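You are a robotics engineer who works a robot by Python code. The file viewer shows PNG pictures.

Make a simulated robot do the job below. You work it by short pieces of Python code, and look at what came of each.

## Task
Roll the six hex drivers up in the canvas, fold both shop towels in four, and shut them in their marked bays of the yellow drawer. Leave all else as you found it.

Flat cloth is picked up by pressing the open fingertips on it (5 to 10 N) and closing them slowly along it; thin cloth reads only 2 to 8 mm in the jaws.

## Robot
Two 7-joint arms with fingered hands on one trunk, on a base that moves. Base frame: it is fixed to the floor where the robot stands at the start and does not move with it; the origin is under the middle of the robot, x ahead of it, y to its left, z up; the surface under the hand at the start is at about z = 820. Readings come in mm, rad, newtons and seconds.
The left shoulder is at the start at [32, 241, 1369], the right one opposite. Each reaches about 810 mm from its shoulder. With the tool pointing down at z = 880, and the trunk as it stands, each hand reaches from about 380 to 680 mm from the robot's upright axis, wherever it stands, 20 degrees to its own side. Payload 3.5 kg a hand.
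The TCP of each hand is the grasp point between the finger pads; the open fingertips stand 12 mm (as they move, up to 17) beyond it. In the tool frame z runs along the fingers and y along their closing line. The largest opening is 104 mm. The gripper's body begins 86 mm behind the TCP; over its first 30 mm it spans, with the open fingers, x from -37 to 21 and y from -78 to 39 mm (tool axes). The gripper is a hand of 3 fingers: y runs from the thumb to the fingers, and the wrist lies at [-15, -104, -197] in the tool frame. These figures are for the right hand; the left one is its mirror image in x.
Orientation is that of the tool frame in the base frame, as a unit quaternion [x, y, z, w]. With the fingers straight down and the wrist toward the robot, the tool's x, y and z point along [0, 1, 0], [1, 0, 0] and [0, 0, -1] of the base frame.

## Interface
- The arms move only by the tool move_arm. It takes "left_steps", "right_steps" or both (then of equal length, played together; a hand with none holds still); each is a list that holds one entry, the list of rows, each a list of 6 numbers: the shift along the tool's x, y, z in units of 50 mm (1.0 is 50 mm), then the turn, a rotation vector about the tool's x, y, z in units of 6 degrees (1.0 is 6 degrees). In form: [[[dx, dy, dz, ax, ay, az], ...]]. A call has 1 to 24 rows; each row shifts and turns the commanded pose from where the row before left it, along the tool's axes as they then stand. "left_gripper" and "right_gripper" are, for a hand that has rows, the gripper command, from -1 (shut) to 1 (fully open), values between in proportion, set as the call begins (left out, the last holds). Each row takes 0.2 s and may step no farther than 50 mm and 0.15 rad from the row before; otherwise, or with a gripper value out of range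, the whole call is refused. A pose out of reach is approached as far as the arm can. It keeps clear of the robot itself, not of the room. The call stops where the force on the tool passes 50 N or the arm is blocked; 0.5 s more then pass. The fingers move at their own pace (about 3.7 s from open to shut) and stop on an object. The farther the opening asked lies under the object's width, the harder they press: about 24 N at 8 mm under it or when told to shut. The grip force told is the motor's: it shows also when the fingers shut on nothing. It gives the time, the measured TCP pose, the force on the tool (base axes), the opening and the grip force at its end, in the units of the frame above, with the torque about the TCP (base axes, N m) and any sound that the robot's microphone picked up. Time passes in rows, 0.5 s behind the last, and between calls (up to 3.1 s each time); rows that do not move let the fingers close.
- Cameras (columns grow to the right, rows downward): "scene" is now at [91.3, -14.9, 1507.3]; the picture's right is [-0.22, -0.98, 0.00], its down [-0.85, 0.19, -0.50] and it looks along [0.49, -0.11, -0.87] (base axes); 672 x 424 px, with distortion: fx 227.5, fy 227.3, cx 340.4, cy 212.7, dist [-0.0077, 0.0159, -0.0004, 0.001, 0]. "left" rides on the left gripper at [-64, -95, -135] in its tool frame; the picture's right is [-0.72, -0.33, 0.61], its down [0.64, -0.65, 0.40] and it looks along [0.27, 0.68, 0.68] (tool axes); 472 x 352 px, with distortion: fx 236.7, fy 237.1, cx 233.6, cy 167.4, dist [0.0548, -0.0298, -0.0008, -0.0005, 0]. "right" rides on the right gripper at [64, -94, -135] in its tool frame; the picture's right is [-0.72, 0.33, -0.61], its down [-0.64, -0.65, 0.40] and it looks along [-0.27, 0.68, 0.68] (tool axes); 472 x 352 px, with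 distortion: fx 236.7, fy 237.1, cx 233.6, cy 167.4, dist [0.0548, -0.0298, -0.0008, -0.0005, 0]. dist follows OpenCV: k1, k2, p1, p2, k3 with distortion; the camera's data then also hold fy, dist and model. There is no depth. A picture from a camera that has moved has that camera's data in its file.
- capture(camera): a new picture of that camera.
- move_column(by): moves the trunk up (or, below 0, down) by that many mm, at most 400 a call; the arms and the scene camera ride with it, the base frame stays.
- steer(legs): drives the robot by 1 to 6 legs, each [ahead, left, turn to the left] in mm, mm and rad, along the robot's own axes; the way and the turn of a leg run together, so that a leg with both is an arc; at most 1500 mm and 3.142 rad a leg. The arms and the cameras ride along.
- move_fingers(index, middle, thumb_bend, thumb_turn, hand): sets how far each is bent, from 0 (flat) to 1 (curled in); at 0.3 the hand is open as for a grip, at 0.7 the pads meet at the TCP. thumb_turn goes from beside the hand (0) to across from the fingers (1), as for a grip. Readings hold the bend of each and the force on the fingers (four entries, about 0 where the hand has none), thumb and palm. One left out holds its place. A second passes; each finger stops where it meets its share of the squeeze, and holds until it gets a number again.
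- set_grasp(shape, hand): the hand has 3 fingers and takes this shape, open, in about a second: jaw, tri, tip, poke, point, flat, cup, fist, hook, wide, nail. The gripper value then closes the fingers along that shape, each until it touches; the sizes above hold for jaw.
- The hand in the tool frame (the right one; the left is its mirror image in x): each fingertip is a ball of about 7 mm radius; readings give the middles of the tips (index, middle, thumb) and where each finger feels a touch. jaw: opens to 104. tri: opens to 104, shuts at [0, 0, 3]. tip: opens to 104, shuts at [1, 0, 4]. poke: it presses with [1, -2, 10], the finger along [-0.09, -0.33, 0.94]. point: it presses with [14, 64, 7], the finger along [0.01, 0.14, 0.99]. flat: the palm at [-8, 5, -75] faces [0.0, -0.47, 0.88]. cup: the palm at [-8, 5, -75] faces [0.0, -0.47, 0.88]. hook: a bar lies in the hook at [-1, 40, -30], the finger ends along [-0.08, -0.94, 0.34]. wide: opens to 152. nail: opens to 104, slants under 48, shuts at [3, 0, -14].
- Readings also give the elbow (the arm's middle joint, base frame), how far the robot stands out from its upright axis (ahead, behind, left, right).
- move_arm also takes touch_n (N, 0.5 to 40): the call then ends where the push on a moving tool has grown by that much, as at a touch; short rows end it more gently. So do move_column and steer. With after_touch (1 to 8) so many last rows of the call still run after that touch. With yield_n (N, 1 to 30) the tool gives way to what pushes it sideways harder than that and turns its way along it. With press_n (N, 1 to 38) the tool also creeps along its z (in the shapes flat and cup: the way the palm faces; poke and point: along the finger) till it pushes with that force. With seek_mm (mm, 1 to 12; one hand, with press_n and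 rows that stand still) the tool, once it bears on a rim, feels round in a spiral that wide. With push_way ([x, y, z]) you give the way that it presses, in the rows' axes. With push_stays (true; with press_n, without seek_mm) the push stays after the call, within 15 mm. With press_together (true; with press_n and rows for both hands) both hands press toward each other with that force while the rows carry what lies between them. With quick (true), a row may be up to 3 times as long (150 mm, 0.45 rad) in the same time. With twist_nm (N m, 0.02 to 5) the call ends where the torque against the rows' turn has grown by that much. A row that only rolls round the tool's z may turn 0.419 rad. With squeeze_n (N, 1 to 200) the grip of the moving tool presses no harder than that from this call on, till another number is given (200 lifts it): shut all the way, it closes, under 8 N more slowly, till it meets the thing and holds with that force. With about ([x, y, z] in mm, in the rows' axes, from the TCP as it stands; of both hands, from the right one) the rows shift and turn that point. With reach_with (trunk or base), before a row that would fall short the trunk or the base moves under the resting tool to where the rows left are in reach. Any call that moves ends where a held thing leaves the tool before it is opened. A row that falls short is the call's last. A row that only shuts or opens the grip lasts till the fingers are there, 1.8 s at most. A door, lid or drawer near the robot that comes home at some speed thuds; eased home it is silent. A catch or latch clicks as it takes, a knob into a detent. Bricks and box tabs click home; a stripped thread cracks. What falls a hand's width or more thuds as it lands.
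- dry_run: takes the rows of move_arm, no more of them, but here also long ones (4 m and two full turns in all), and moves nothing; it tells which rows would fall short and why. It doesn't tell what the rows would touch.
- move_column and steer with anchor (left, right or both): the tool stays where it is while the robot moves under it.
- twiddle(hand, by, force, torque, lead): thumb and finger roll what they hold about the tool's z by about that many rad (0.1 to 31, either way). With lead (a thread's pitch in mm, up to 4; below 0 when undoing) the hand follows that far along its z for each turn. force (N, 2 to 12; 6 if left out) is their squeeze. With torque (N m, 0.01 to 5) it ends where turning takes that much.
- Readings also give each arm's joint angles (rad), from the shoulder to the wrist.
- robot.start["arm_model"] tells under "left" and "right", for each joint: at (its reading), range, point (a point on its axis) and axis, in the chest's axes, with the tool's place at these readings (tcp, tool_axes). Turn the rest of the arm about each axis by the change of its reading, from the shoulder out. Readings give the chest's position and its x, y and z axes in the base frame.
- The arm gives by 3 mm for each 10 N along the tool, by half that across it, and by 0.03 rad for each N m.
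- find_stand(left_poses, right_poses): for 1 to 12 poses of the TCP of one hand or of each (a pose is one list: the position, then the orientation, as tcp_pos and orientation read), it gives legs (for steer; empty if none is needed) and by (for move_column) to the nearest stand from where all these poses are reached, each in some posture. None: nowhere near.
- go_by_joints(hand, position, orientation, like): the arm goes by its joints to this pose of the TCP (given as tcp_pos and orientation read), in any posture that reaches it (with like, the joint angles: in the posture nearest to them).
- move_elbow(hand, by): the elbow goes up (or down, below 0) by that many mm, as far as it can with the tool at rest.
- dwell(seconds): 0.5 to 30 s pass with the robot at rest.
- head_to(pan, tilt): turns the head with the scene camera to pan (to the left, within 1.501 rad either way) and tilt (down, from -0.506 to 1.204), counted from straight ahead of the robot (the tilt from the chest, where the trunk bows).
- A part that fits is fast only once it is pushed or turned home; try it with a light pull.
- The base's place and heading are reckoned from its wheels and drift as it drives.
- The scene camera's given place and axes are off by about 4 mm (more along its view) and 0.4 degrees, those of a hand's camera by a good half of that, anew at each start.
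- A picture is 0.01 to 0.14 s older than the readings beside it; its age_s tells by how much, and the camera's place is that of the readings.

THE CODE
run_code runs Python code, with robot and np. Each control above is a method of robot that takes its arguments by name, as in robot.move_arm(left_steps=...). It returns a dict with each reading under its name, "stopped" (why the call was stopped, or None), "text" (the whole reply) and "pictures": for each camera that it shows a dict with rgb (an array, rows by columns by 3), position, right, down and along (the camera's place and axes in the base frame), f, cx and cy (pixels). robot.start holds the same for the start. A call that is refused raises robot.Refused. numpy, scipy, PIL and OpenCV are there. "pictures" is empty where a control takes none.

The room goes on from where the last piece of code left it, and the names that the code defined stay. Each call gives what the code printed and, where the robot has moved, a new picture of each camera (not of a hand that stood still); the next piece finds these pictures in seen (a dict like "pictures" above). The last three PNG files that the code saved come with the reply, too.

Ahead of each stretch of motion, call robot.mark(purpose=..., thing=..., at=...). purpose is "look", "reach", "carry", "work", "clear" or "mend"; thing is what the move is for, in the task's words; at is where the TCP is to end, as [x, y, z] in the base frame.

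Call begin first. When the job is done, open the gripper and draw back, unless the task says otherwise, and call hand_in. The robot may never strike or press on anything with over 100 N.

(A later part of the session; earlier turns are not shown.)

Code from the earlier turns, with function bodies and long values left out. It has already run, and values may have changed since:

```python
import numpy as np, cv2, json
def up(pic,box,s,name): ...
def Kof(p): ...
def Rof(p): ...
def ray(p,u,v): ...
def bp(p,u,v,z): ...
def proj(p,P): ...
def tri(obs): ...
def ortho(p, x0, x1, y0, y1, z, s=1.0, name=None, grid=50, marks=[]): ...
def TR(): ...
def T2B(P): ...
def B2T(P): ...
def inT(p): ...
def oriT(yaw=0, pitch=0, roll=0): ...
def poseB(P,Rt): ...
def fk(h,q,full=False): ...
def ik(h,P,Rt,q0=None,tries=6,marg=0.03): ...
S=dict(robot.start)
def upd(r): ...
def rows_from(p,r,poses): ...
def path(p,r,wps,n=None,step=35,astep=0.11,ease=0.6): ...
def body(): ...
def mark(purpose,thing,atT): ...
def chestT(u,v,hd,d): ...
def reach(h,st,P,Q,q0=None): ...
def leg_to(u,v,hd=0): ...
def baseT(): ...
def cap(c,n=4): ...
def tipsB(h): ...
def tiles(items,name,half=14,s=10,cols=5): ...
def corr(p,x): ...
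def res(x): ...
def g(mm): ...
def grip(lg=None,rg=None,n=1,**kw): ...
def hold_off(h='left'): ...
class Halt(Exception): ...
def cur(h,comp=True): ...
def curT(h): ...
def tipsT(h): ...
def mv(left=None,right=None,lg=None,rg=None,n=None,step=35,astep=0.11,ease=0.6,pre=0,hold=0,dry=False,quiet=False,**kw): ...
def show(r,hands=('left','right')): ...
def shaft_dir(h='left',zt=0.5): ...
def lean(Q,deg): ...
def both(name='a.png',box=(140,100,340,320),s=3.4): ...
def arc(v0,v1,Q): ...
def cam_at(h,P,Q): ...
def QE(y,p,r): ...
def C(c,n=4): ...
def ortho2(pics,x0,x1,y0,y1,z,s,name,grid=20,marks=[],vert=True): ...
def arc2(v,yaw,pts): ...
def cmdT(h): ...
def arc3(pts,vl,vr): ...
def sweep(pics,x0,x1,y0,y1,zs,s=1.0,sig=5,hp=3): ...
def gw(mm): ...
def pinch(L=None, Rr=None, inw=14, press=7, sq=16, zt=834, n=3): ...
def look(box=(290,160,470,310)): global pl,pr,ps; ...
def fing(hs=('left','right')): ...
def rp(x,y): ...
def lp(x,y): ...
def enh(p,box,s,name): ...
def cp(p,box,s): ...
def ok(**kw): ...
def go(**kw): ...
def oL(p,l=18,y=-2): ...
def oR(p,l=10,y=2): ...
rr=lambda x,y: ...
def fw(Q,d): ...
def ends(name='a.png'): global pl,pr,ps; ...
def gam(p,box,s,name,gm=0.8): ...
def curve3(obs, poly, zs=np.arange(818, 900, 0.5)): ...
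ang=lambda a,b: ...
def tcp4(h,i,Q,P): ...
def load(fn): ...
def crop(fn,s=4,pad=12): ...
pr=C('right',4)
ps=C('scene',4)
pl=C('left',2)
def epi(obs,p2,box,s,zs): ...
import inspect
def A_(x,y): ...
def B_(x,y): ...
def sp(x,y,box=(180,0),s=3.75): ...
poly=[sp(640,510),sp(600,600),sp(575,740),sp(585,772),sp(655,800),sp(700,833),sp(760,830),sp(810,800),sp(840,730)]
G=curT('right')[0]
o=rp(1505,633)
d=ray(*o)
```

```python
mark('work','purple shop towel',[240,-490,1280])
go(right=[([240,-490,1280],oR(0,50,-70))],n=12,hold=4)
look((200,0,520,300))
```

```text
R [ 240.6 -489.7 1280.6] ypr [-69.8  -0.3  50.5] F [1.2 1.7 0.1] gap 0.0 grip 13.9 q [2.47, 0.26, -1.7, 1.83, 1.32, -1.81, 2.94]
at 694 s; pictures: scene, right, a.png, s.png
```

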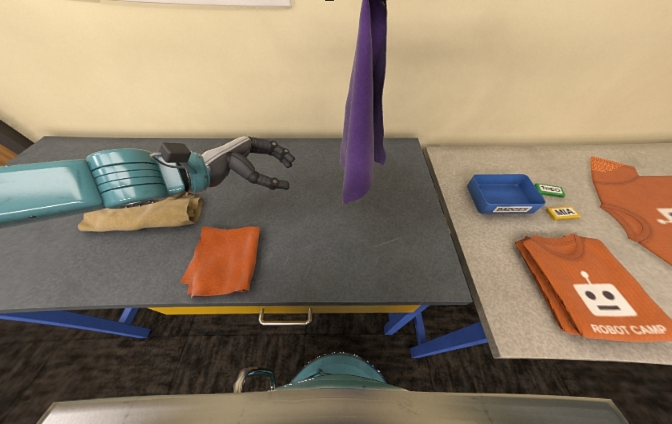

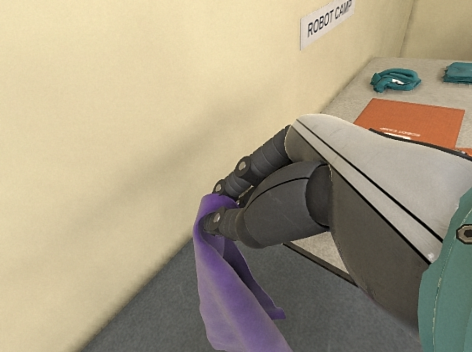

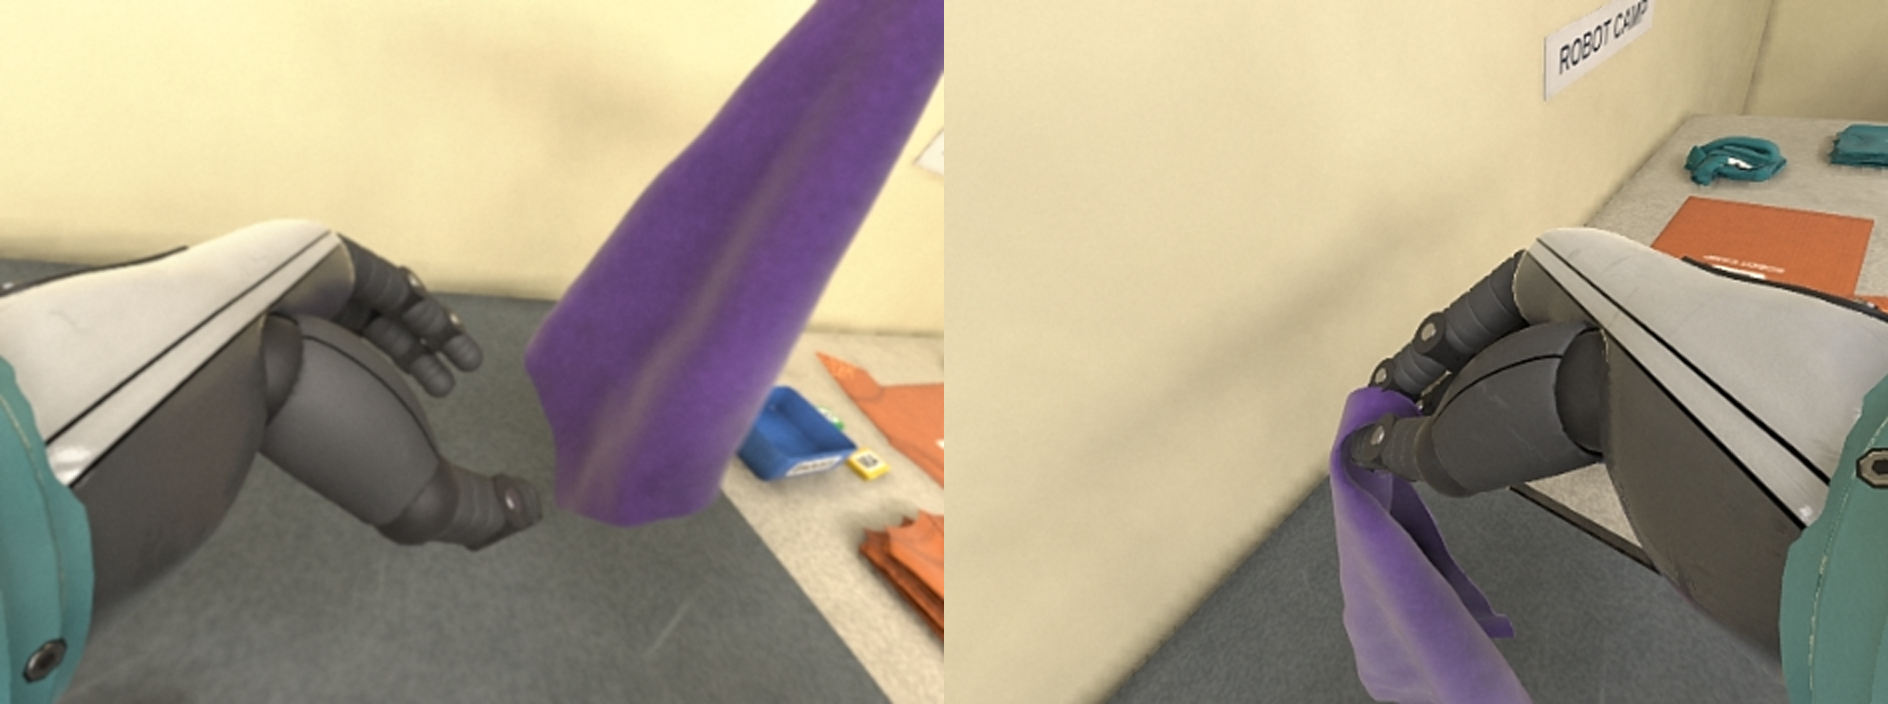

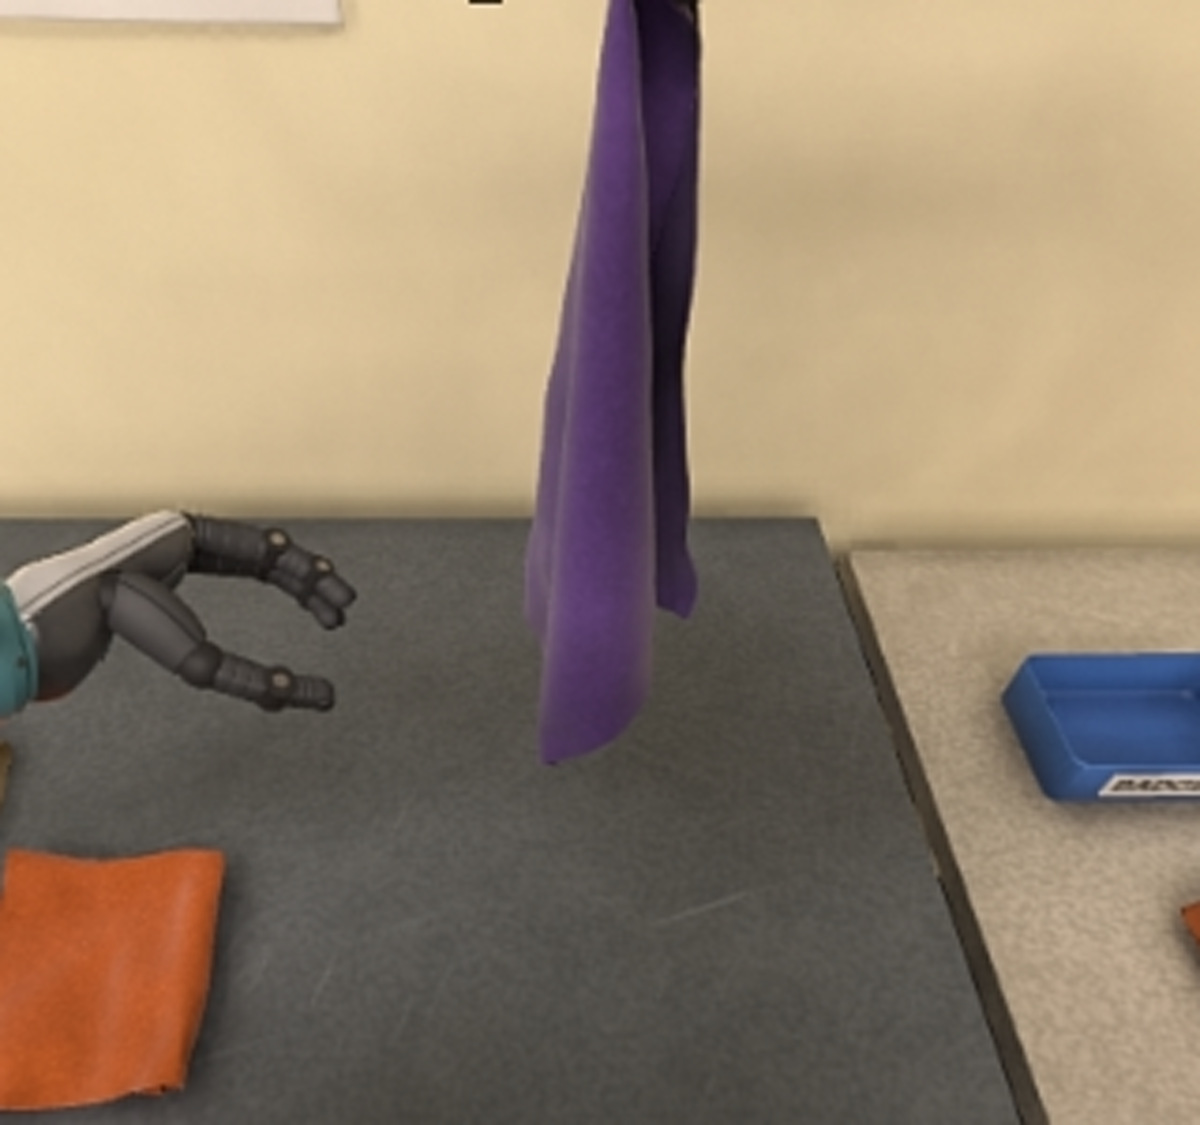

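```python
look((200,0,520,300))
def sp(x,y,box=(200,0),s=3.75): return (ps,box[0]+(x+.5)/s-.5,box[1]+(y+.5)/s-.5)
gam(ps,(330,110,400,215),10,'b.png',0.6)
gam(pr,(230,260,310,352),10,'c.png',0.6)
print(ps['position'],pr['position'])
```

```text
[-126.  -437.9 1337. ] [ 146.6 -422.  1419. ]
at 696 s; pictures: s.png, b.png, c.png
```

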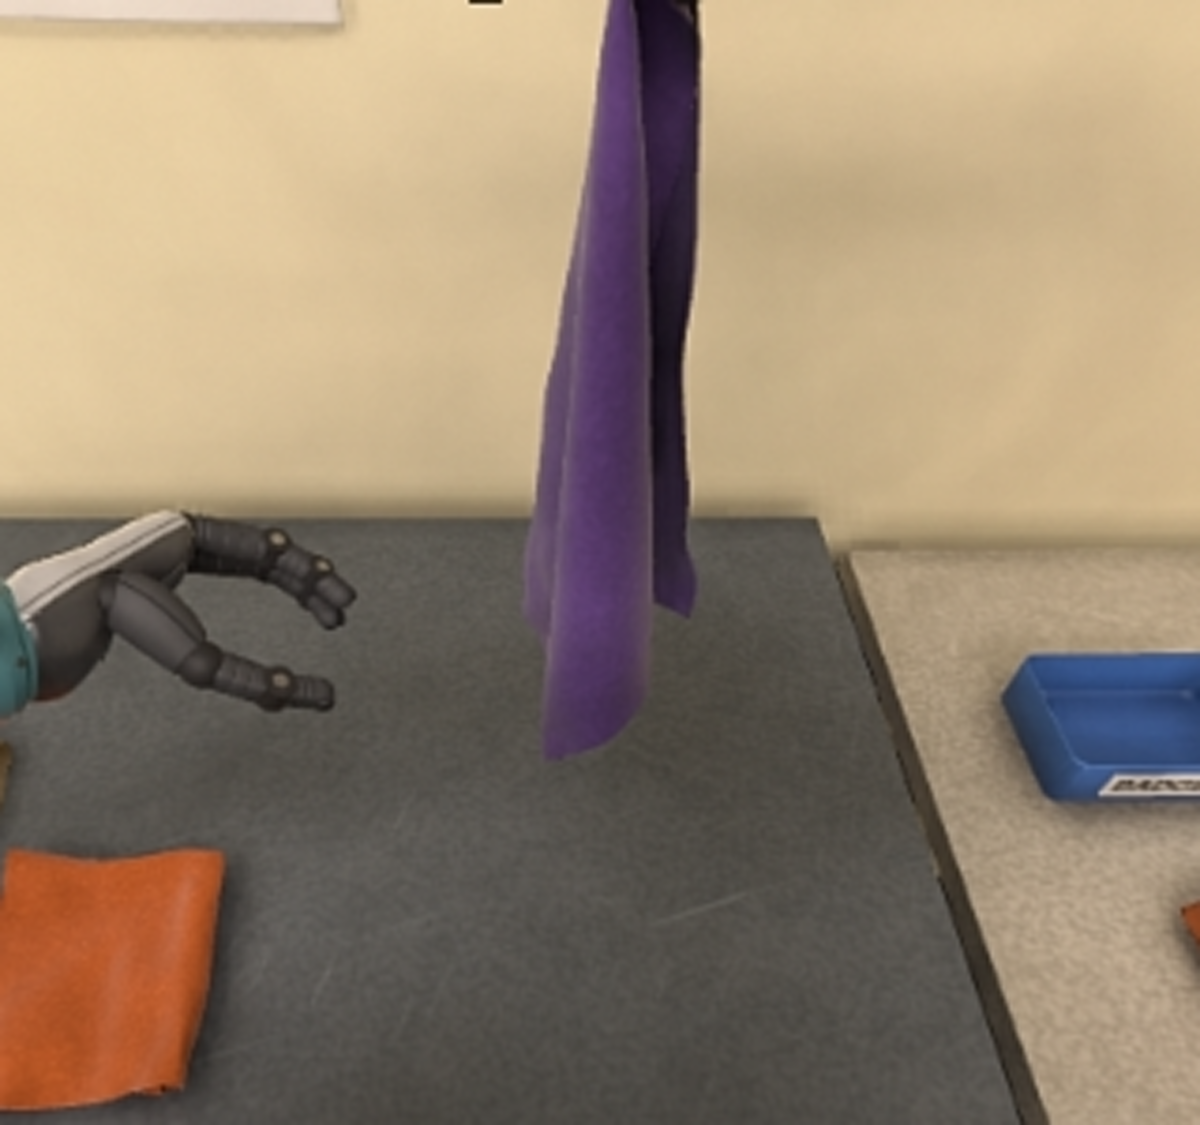

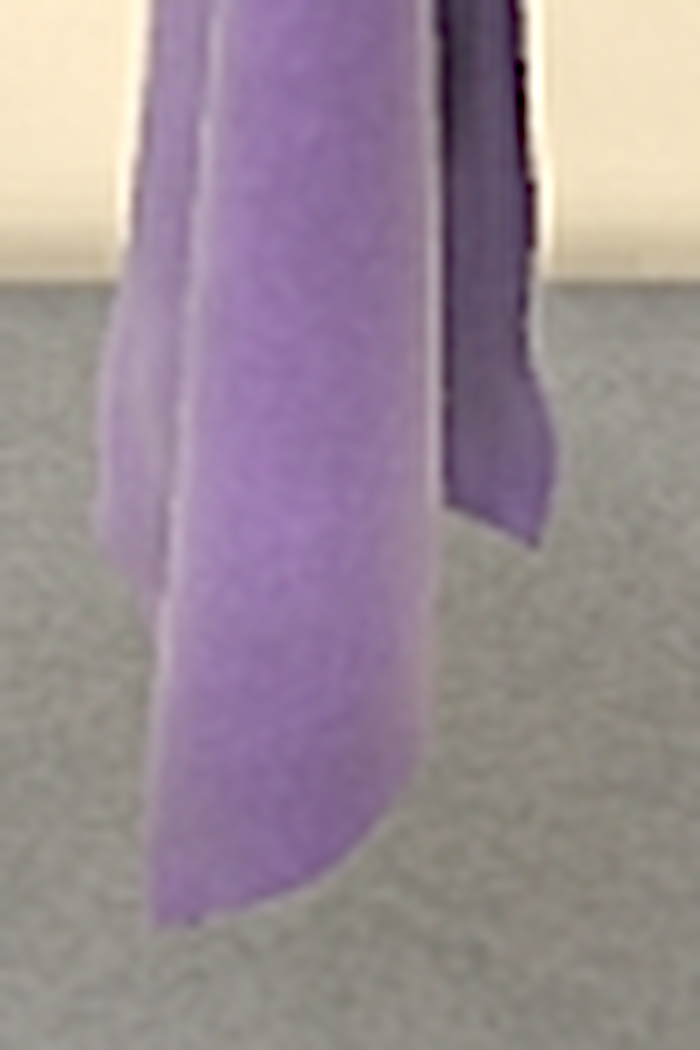

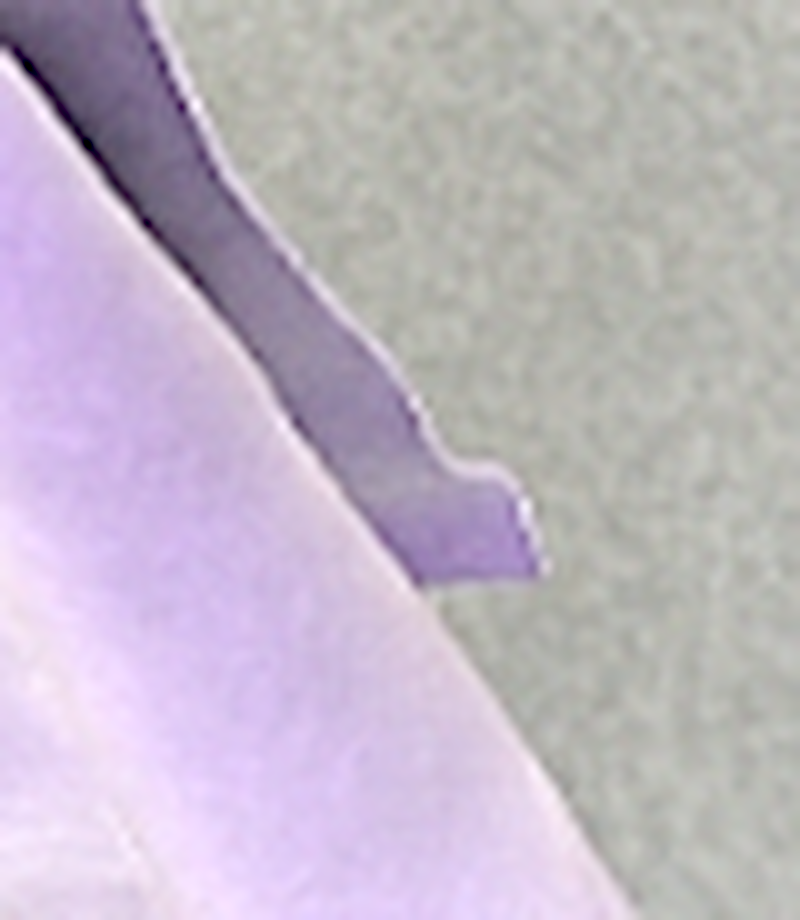

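```python
def b_(x,y): return (ps,330+(x+.5)/10-.5,110+(y+.5)/10-.5)
def c_(x,y): return (pr,230+(x+.5)/10-.5,260+(y+.5)/10-.5)
print('tip',tri([b_(537,548),c_(545,577)]))
print('k',tri([b_(556,450),c_(510,478)]))
print('k2',tri([b_(528,360),c_(450,465)]))
print('hem',curve3(b_(450,507),[c_(545,577),c_(420,585),c_(300,592)],zs=np.arange(950,1100,.5)))
for x,y in((530,200),(520,20)): print('edge',curve3(b_(x,y),[c_(450,465),c_(380,360),c_(220,170),c_(140,0)],zs=np.arange(950,1200,.5)))
print('low',curve3(b_(160,925),[lp(555,400),lp(557,505),lp(620,526),lp(700,512),lp(722,490)],zs=np.arange(900,1100,.5)))
print('low2',curve3(b_(320,875),[lp(557,505),lp(620,526),lp(700,512),lp(722,490)],zs=np.arange(900,1100,.5)))
print('low3',curve3(b_(420,750),[lp(557,505),lp(620,526),lp(700,512),lp(722,490),lp(740,450)],zs=np.arange(900,1100,.5)))
print('far',curve3(b_(98,540),[lp(540,330),lp(525,360),lp(550,420)],zs=np.arange(900,1100,.5)))
```

```text
tip (array([ 220.6, -527.4, 1021.9]), [[-0.6, 0.1], [0.4, -0.8]])
k (array([ 227. , -529.4, 1041.7]), [[-0.3, 0.1], [0.2, -0.4]])
k2 (array([ 230.2, -521. , 1060.5]), [[-0.5, 0.1], [0.4, -0.7]])
hem (array([ 238.3, -513.3, 1017.5]), 0.02)
edge (array([ 246.3, -520.6, 1084.5]), 0.02)
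edge (array([ 250.5, -514.2, 1117.5]), 0.05)
low (array([ 212.4, -454.7,  911. ]), 0.01)
low2 (array([ 173.6, -485.4,  976. ]), 0.21)
low3 (array([ 188.4, -504.9,  997.5]), 0.26)
far (array([ 296.4, -440.5,  956.5]), 0.1)
at 696 s; pictures: none, as the robot has not moved
```

```python
QL=oL(0,-80,-55); yv=QL.apply([0,1,0]); zv=QL.apply([0,0,1]); print(yv,zv,QL.apply([1,0,0]))
K=np.array([234,-519,1036.]); 
pre=K+10*yv-50*zv; print(pre)
W=[([130,-390,1030],oL(0,15,-25)),([110,-480,1035],oL(0,-35,-45)),([150,-555,1042],oL(0,-70,-55)),(pre,QL)]
mark('reach','purple shop towel corner',K)
go(left=W,lg=gw(36),n=22,ease=0.3)
look((290,60,450,260))
```

```text
[ 0.6 -0.8  0. ] [ 0.8  0.6 -0.2] [0.1 0.1 1. ]
[ 199.4 -555.4 1044.7]
L [ 199.7 -555.2 1045.8] ypr [-54.6   0.1  79.9] F [ 4.6 -3.7 -6.6] gap 36.5 grip 0.0 q [1.74, -0.38, -1.93, 1.61, 0.3, -1.87, 0.55]
at 701 s; pictures: scene, left, a.png, s.png
```

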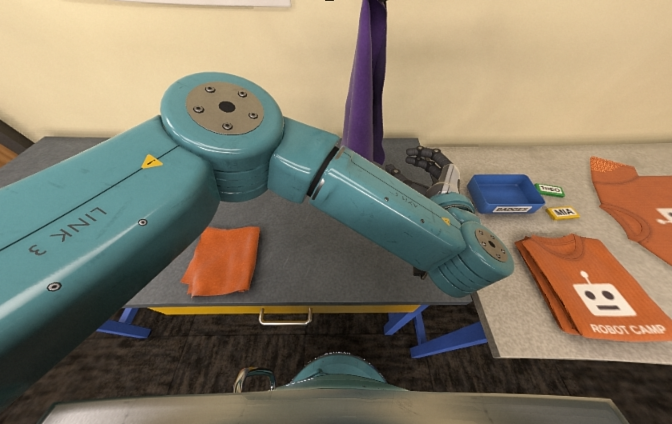

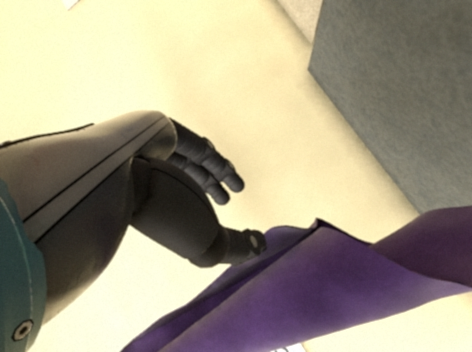

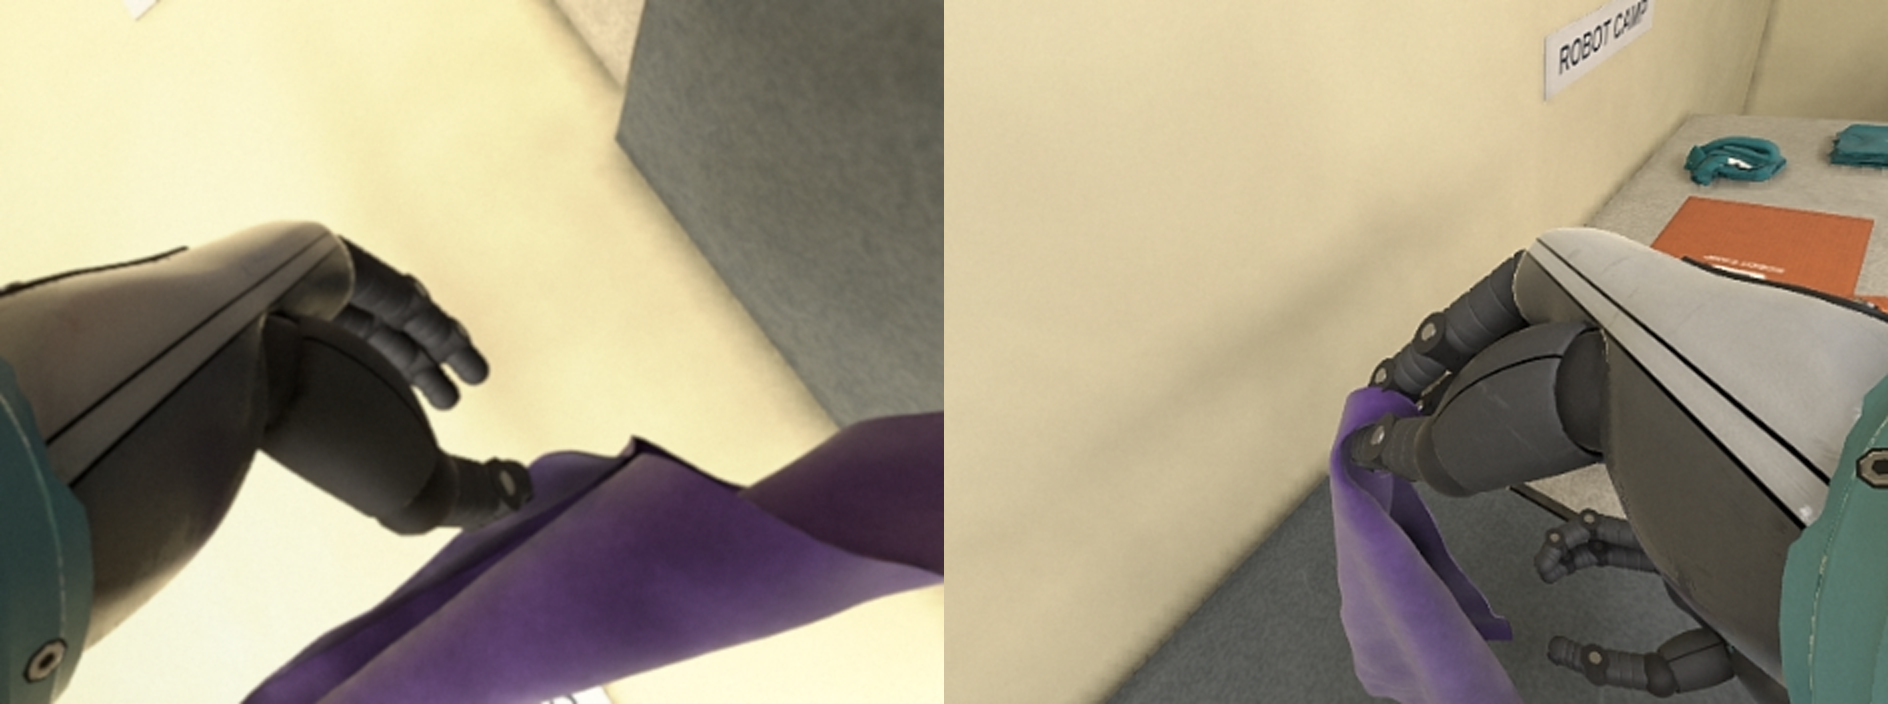

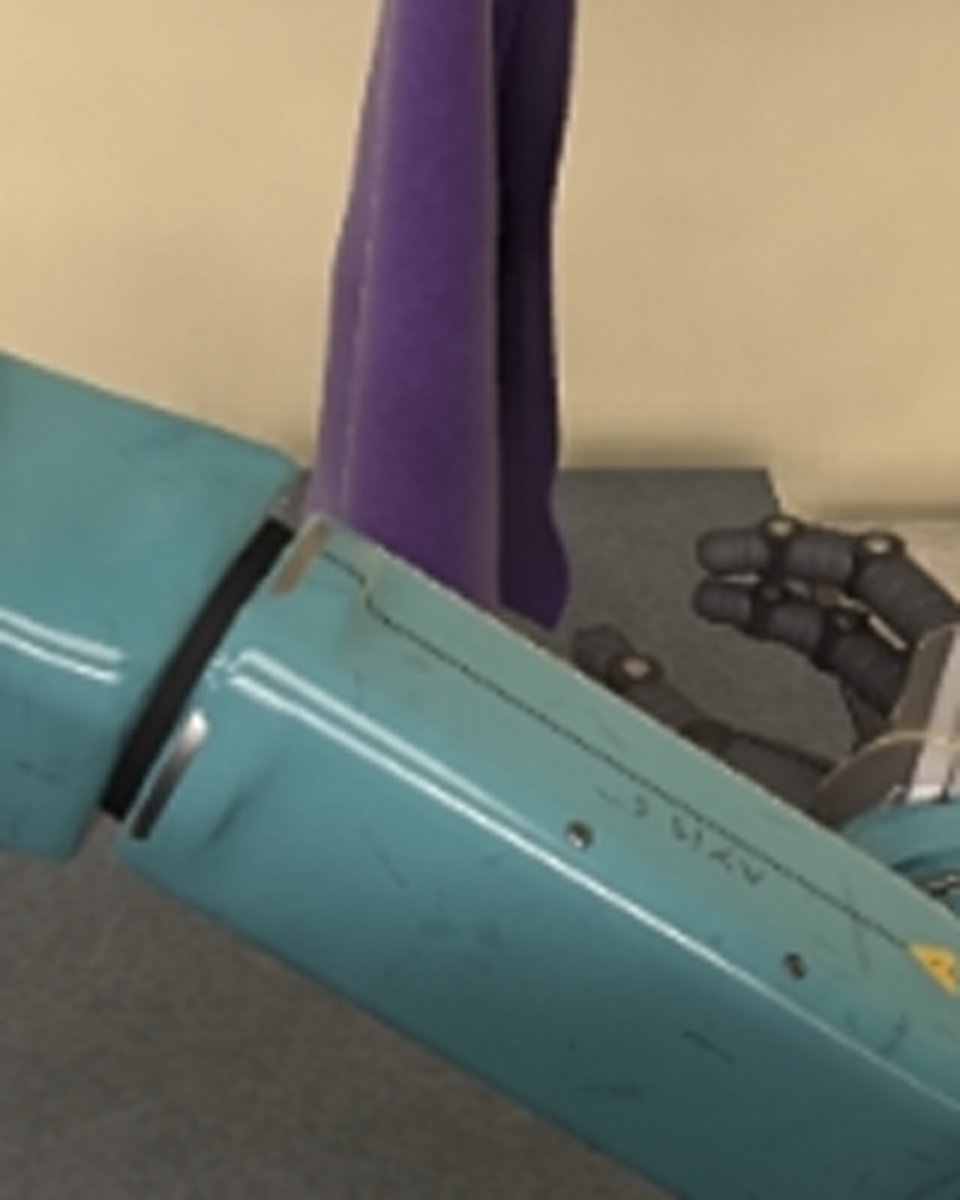

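```python
for X in ([220.6,-527.4,1021.9],[227,-529.4,1041.7],[230,-521,1060],[238,-513,1017.5],[188,-505,997]): print(X,((proj(pl,np.array(X))[0]-[230,180]+.5)*7).round(0))
gam(pl,(230,180,400,300),7,'b.png',0.6)
gam(pr,(230,250,350,352),9,'c.png',0.6)
print(pl['position'])
```

```text
[220.6, -527.4, 1021.9] [396. 280.]
[227, -529.4, 1041.7] [246. 343.]
[230, -521, 1060] [163. 476.]
[238, -513, 1017.5] [492. 337.]
[188, -505, 997] [777. 412.]
[  23.1 -557.5 1004.9]
at 701 s; pictures: b.png, c.png
```

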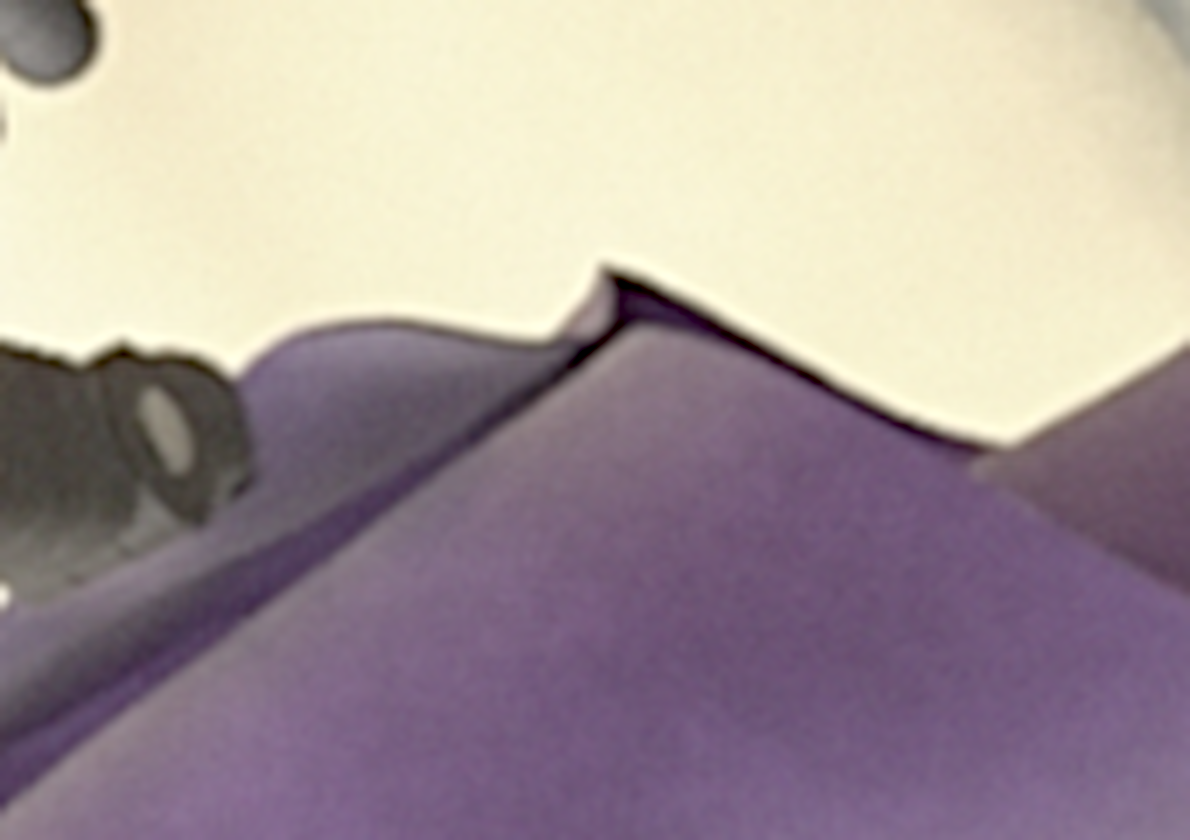

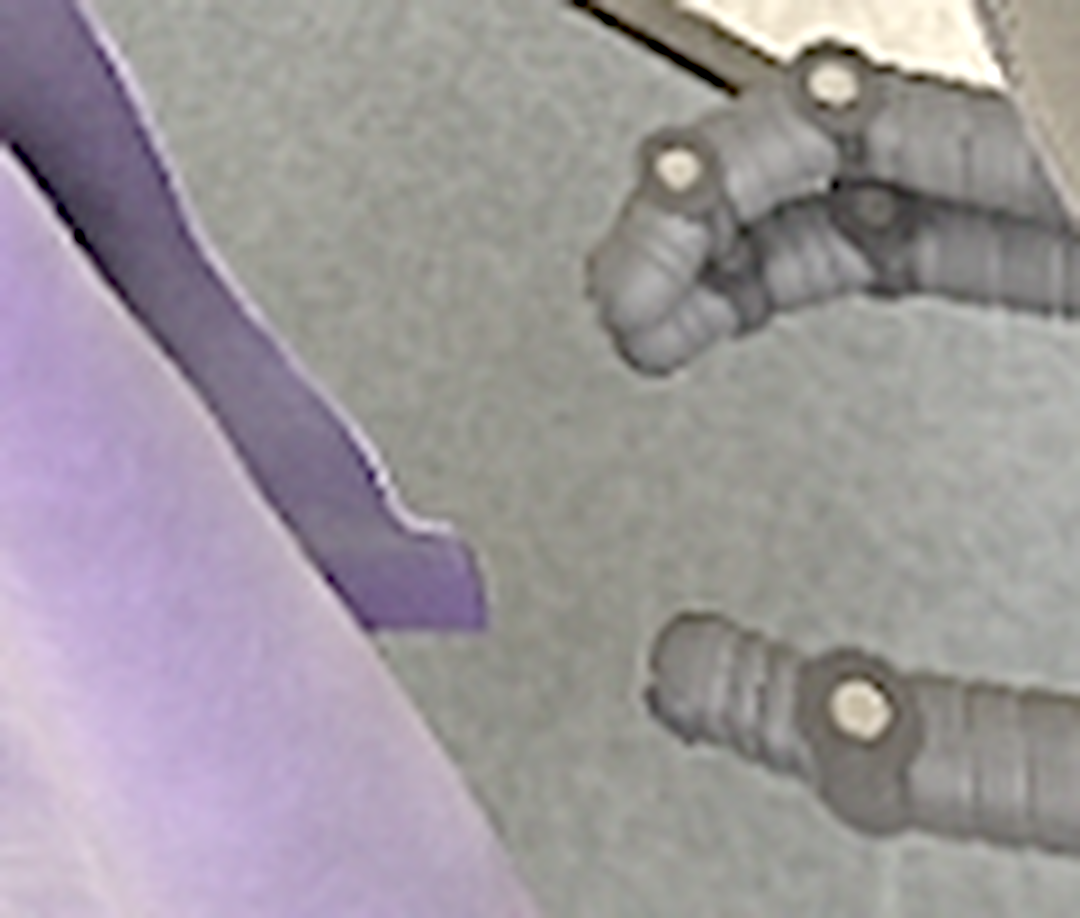

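```python
def sp(x,y,box=(290,60),s=6): return (ps,box[0]+(x+.5)/s-.5,box[1]+(y+.5)/s-.5)
def b_(x,y): return (pl,230+(x+.5)/7-.5,180+(y+.5)/7-.5)
def c_(x,y): return (pr,230+(x+.5)/9-.5,250+(y+.5)/9-.5)
print(tri([sp(555,630),c_(487,628)]))
print(tri([sp(555,630),c_(487,628),b_(420,322)]))
print(tri([sp(570,570),c_(462,535),b_(280,345)]))
P,Q=curT('left')
for i in range(3):
    X=P+Q.apply(S['left_fingertips'][i]); print(X.round(0),((proj(pr,X)[0]-[230,250]+.5)*9).round(0),((proj(ps,X)[0]-[290,60]+.5)*6).round(0))
mv(left=[(K+6*yv,QL)],n=5,dry=True)
```

```text
(array([ 219.4, -524.8, 1022.9]), [[-0.7, 0.1], [0.5, -0.9]])
(array([ 219.2, -524. , 1022.7]), [[-1.1, 0.3], [0.3, -0.2], [-1.9, -1.5]])
(array([ 227. , -528.1, 1039.7]), [[-0.7, 1.0], [-0.7, -0.7], [-2.1, -0.2]])
[ 217. -573. 1039.] [652. 329.] [709. 598.]
[ 219. -573. 1055.] [640. 280.] [718. 555.]
[ 187. -532. 1045.] [709. 671.] [599. 650.]
5 rows every row is in reach
left fingertips at the last pose, as now bent (base frame): [[557.0, -700.0, 1028.0], [560.0, -700.0, 1044.0], [548.0, -650.0, 1034.0]]
at 701 s; pictures: scene
```

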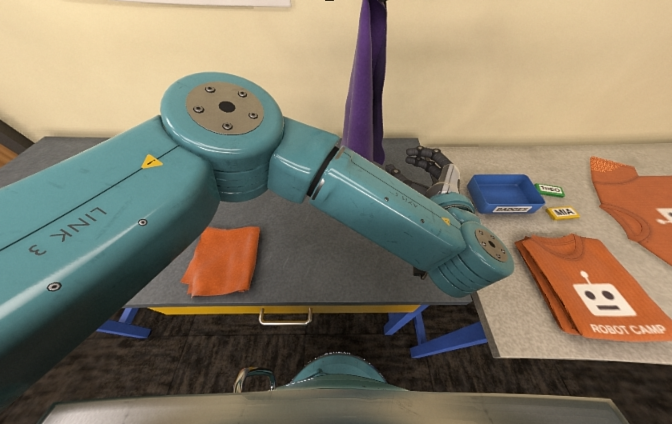

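```python
K=np.array([234,-516,1035.])
go(left=[(K+12*yv,QL)],n=5)
look((290,60,450,260))
gam(pl,(180,150,380,300),6,'b.png',0.6)
gam(pr,(210,240,330,352),9,'c.png',0.6)
```

```text
L [ 241.6 -526.3 1033.2] ypr [-55.2   0.   79.9] F [ 3.6 -4.2 -6.1] gap 36.5 grip 0.1 q [1.61, -0.22, -1.87, 1.62, 0.1, -1.78, 0.42]
at 703 s; pictures: scene, left, s.png, b.png, c.png
```

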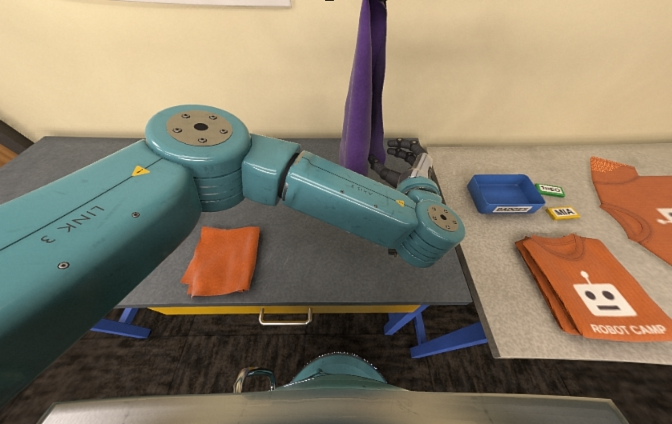

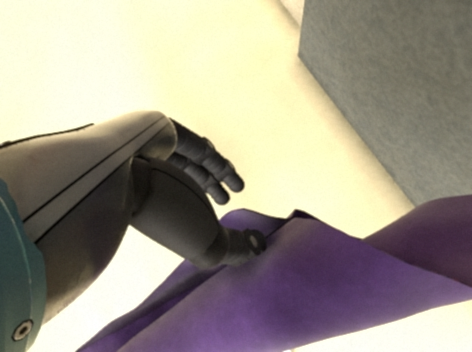

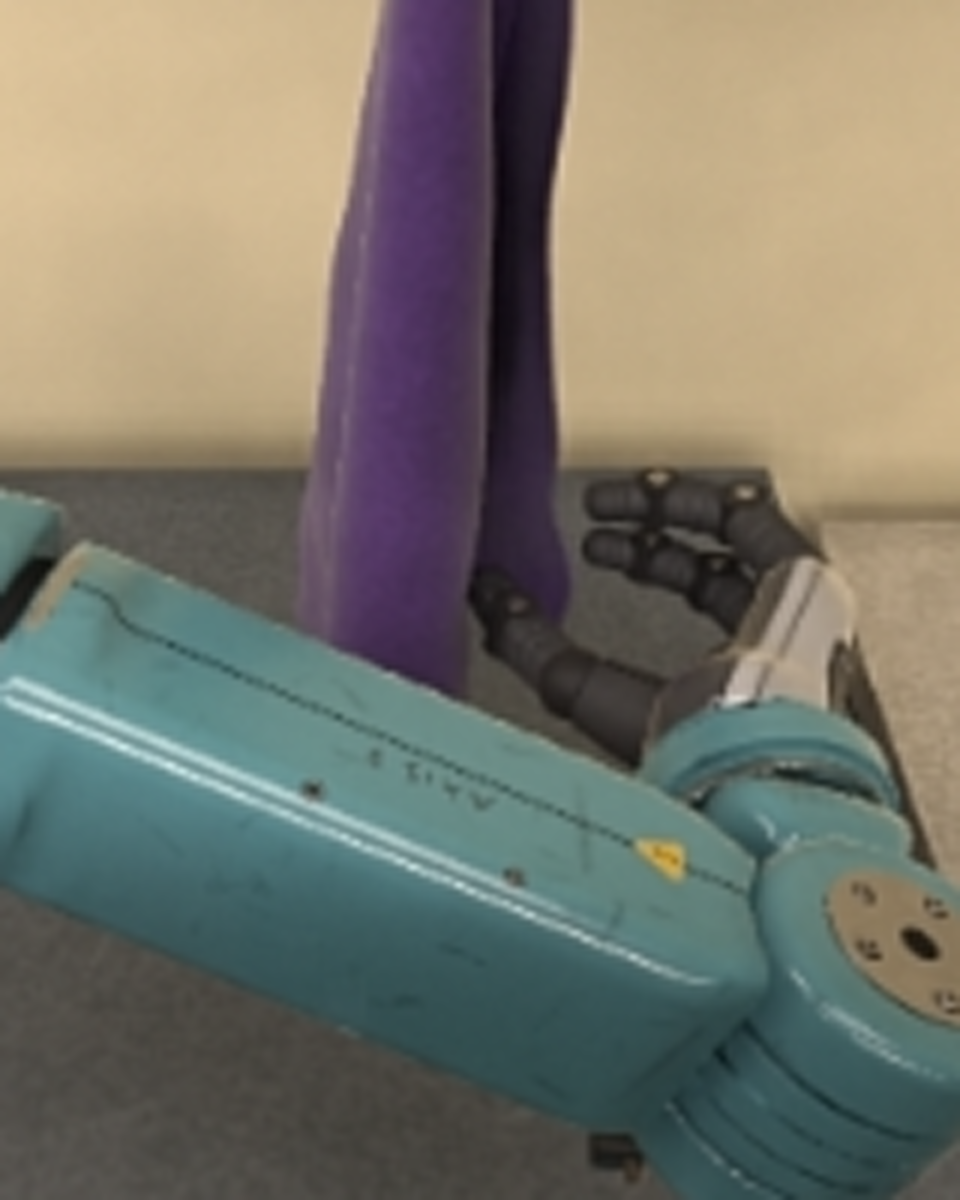

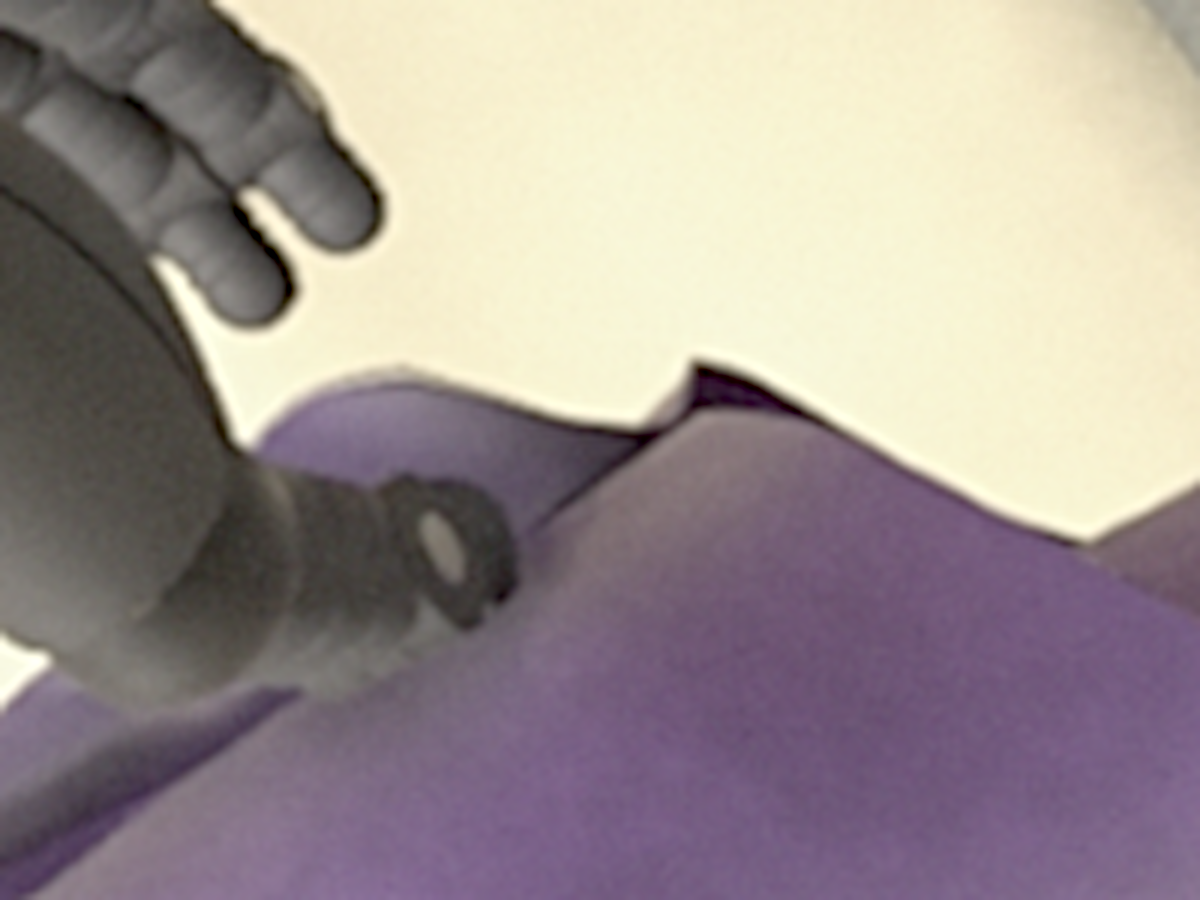

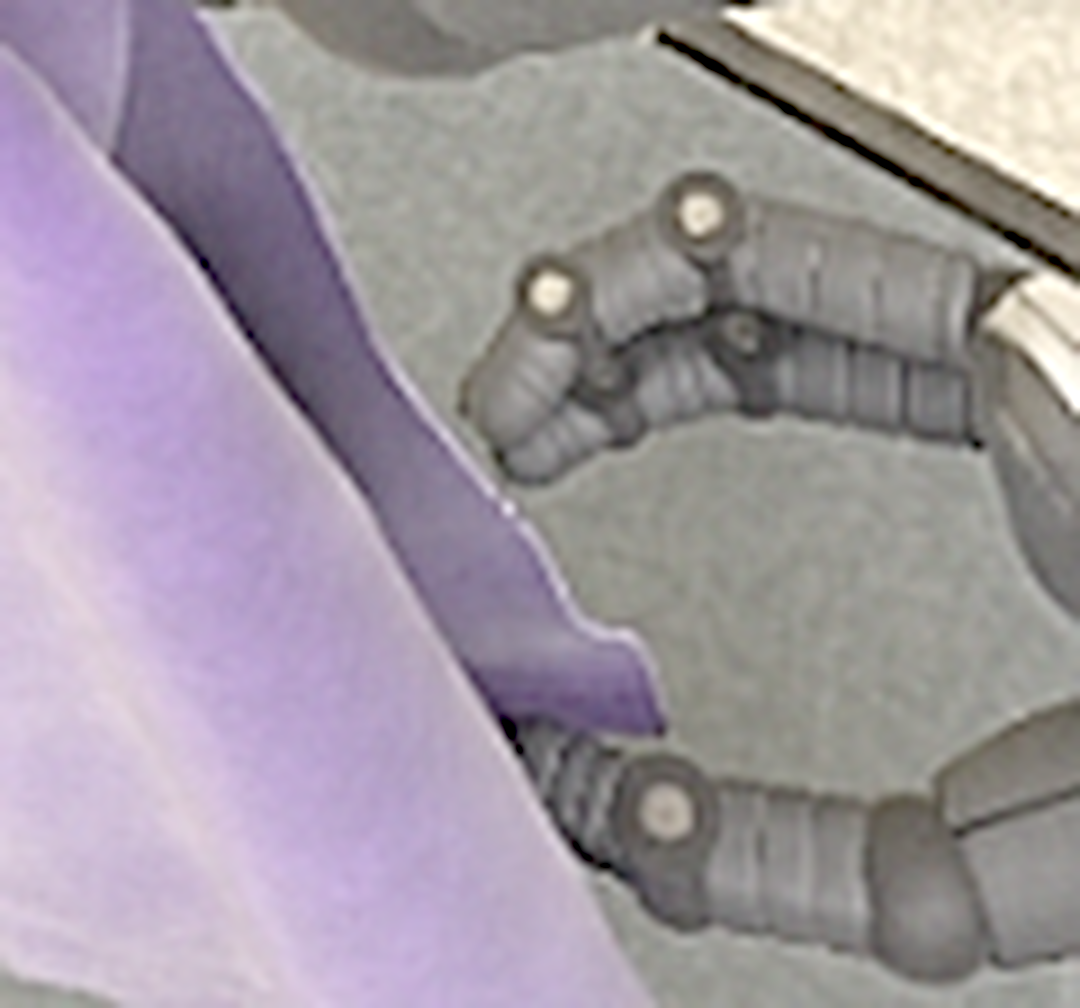

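```python
mv(left=[(K+6*yv+[0,0,2]+2*zv,QL)],lg=-1,n=3,hold=5,squeeze_n=14)
print(S['left_fingertips'])
look((290,60,450,260))
gam(pl,(180,150,380,300),6,'b.png',0.6)
gam(pr,(210,240,330,352),9,'c.png',0.6)
```

```text
L [ 240.1 -521.  1035.7] ypr [-55.2   0.   79.9] F [ 4.5 -3.4 -6.7] gap 0.0 grip 8.1 q [1.56, -0.18, -1.82, 1.66, 0.03, -1.8, 0.35]
[[-6.1, 4.3, 5.2], [12.1, 2.5, 4.9], [-0.6, -10.6, 3.7]]
at 707 s; pictures: scene, left, s.png, b.png, c.png
```

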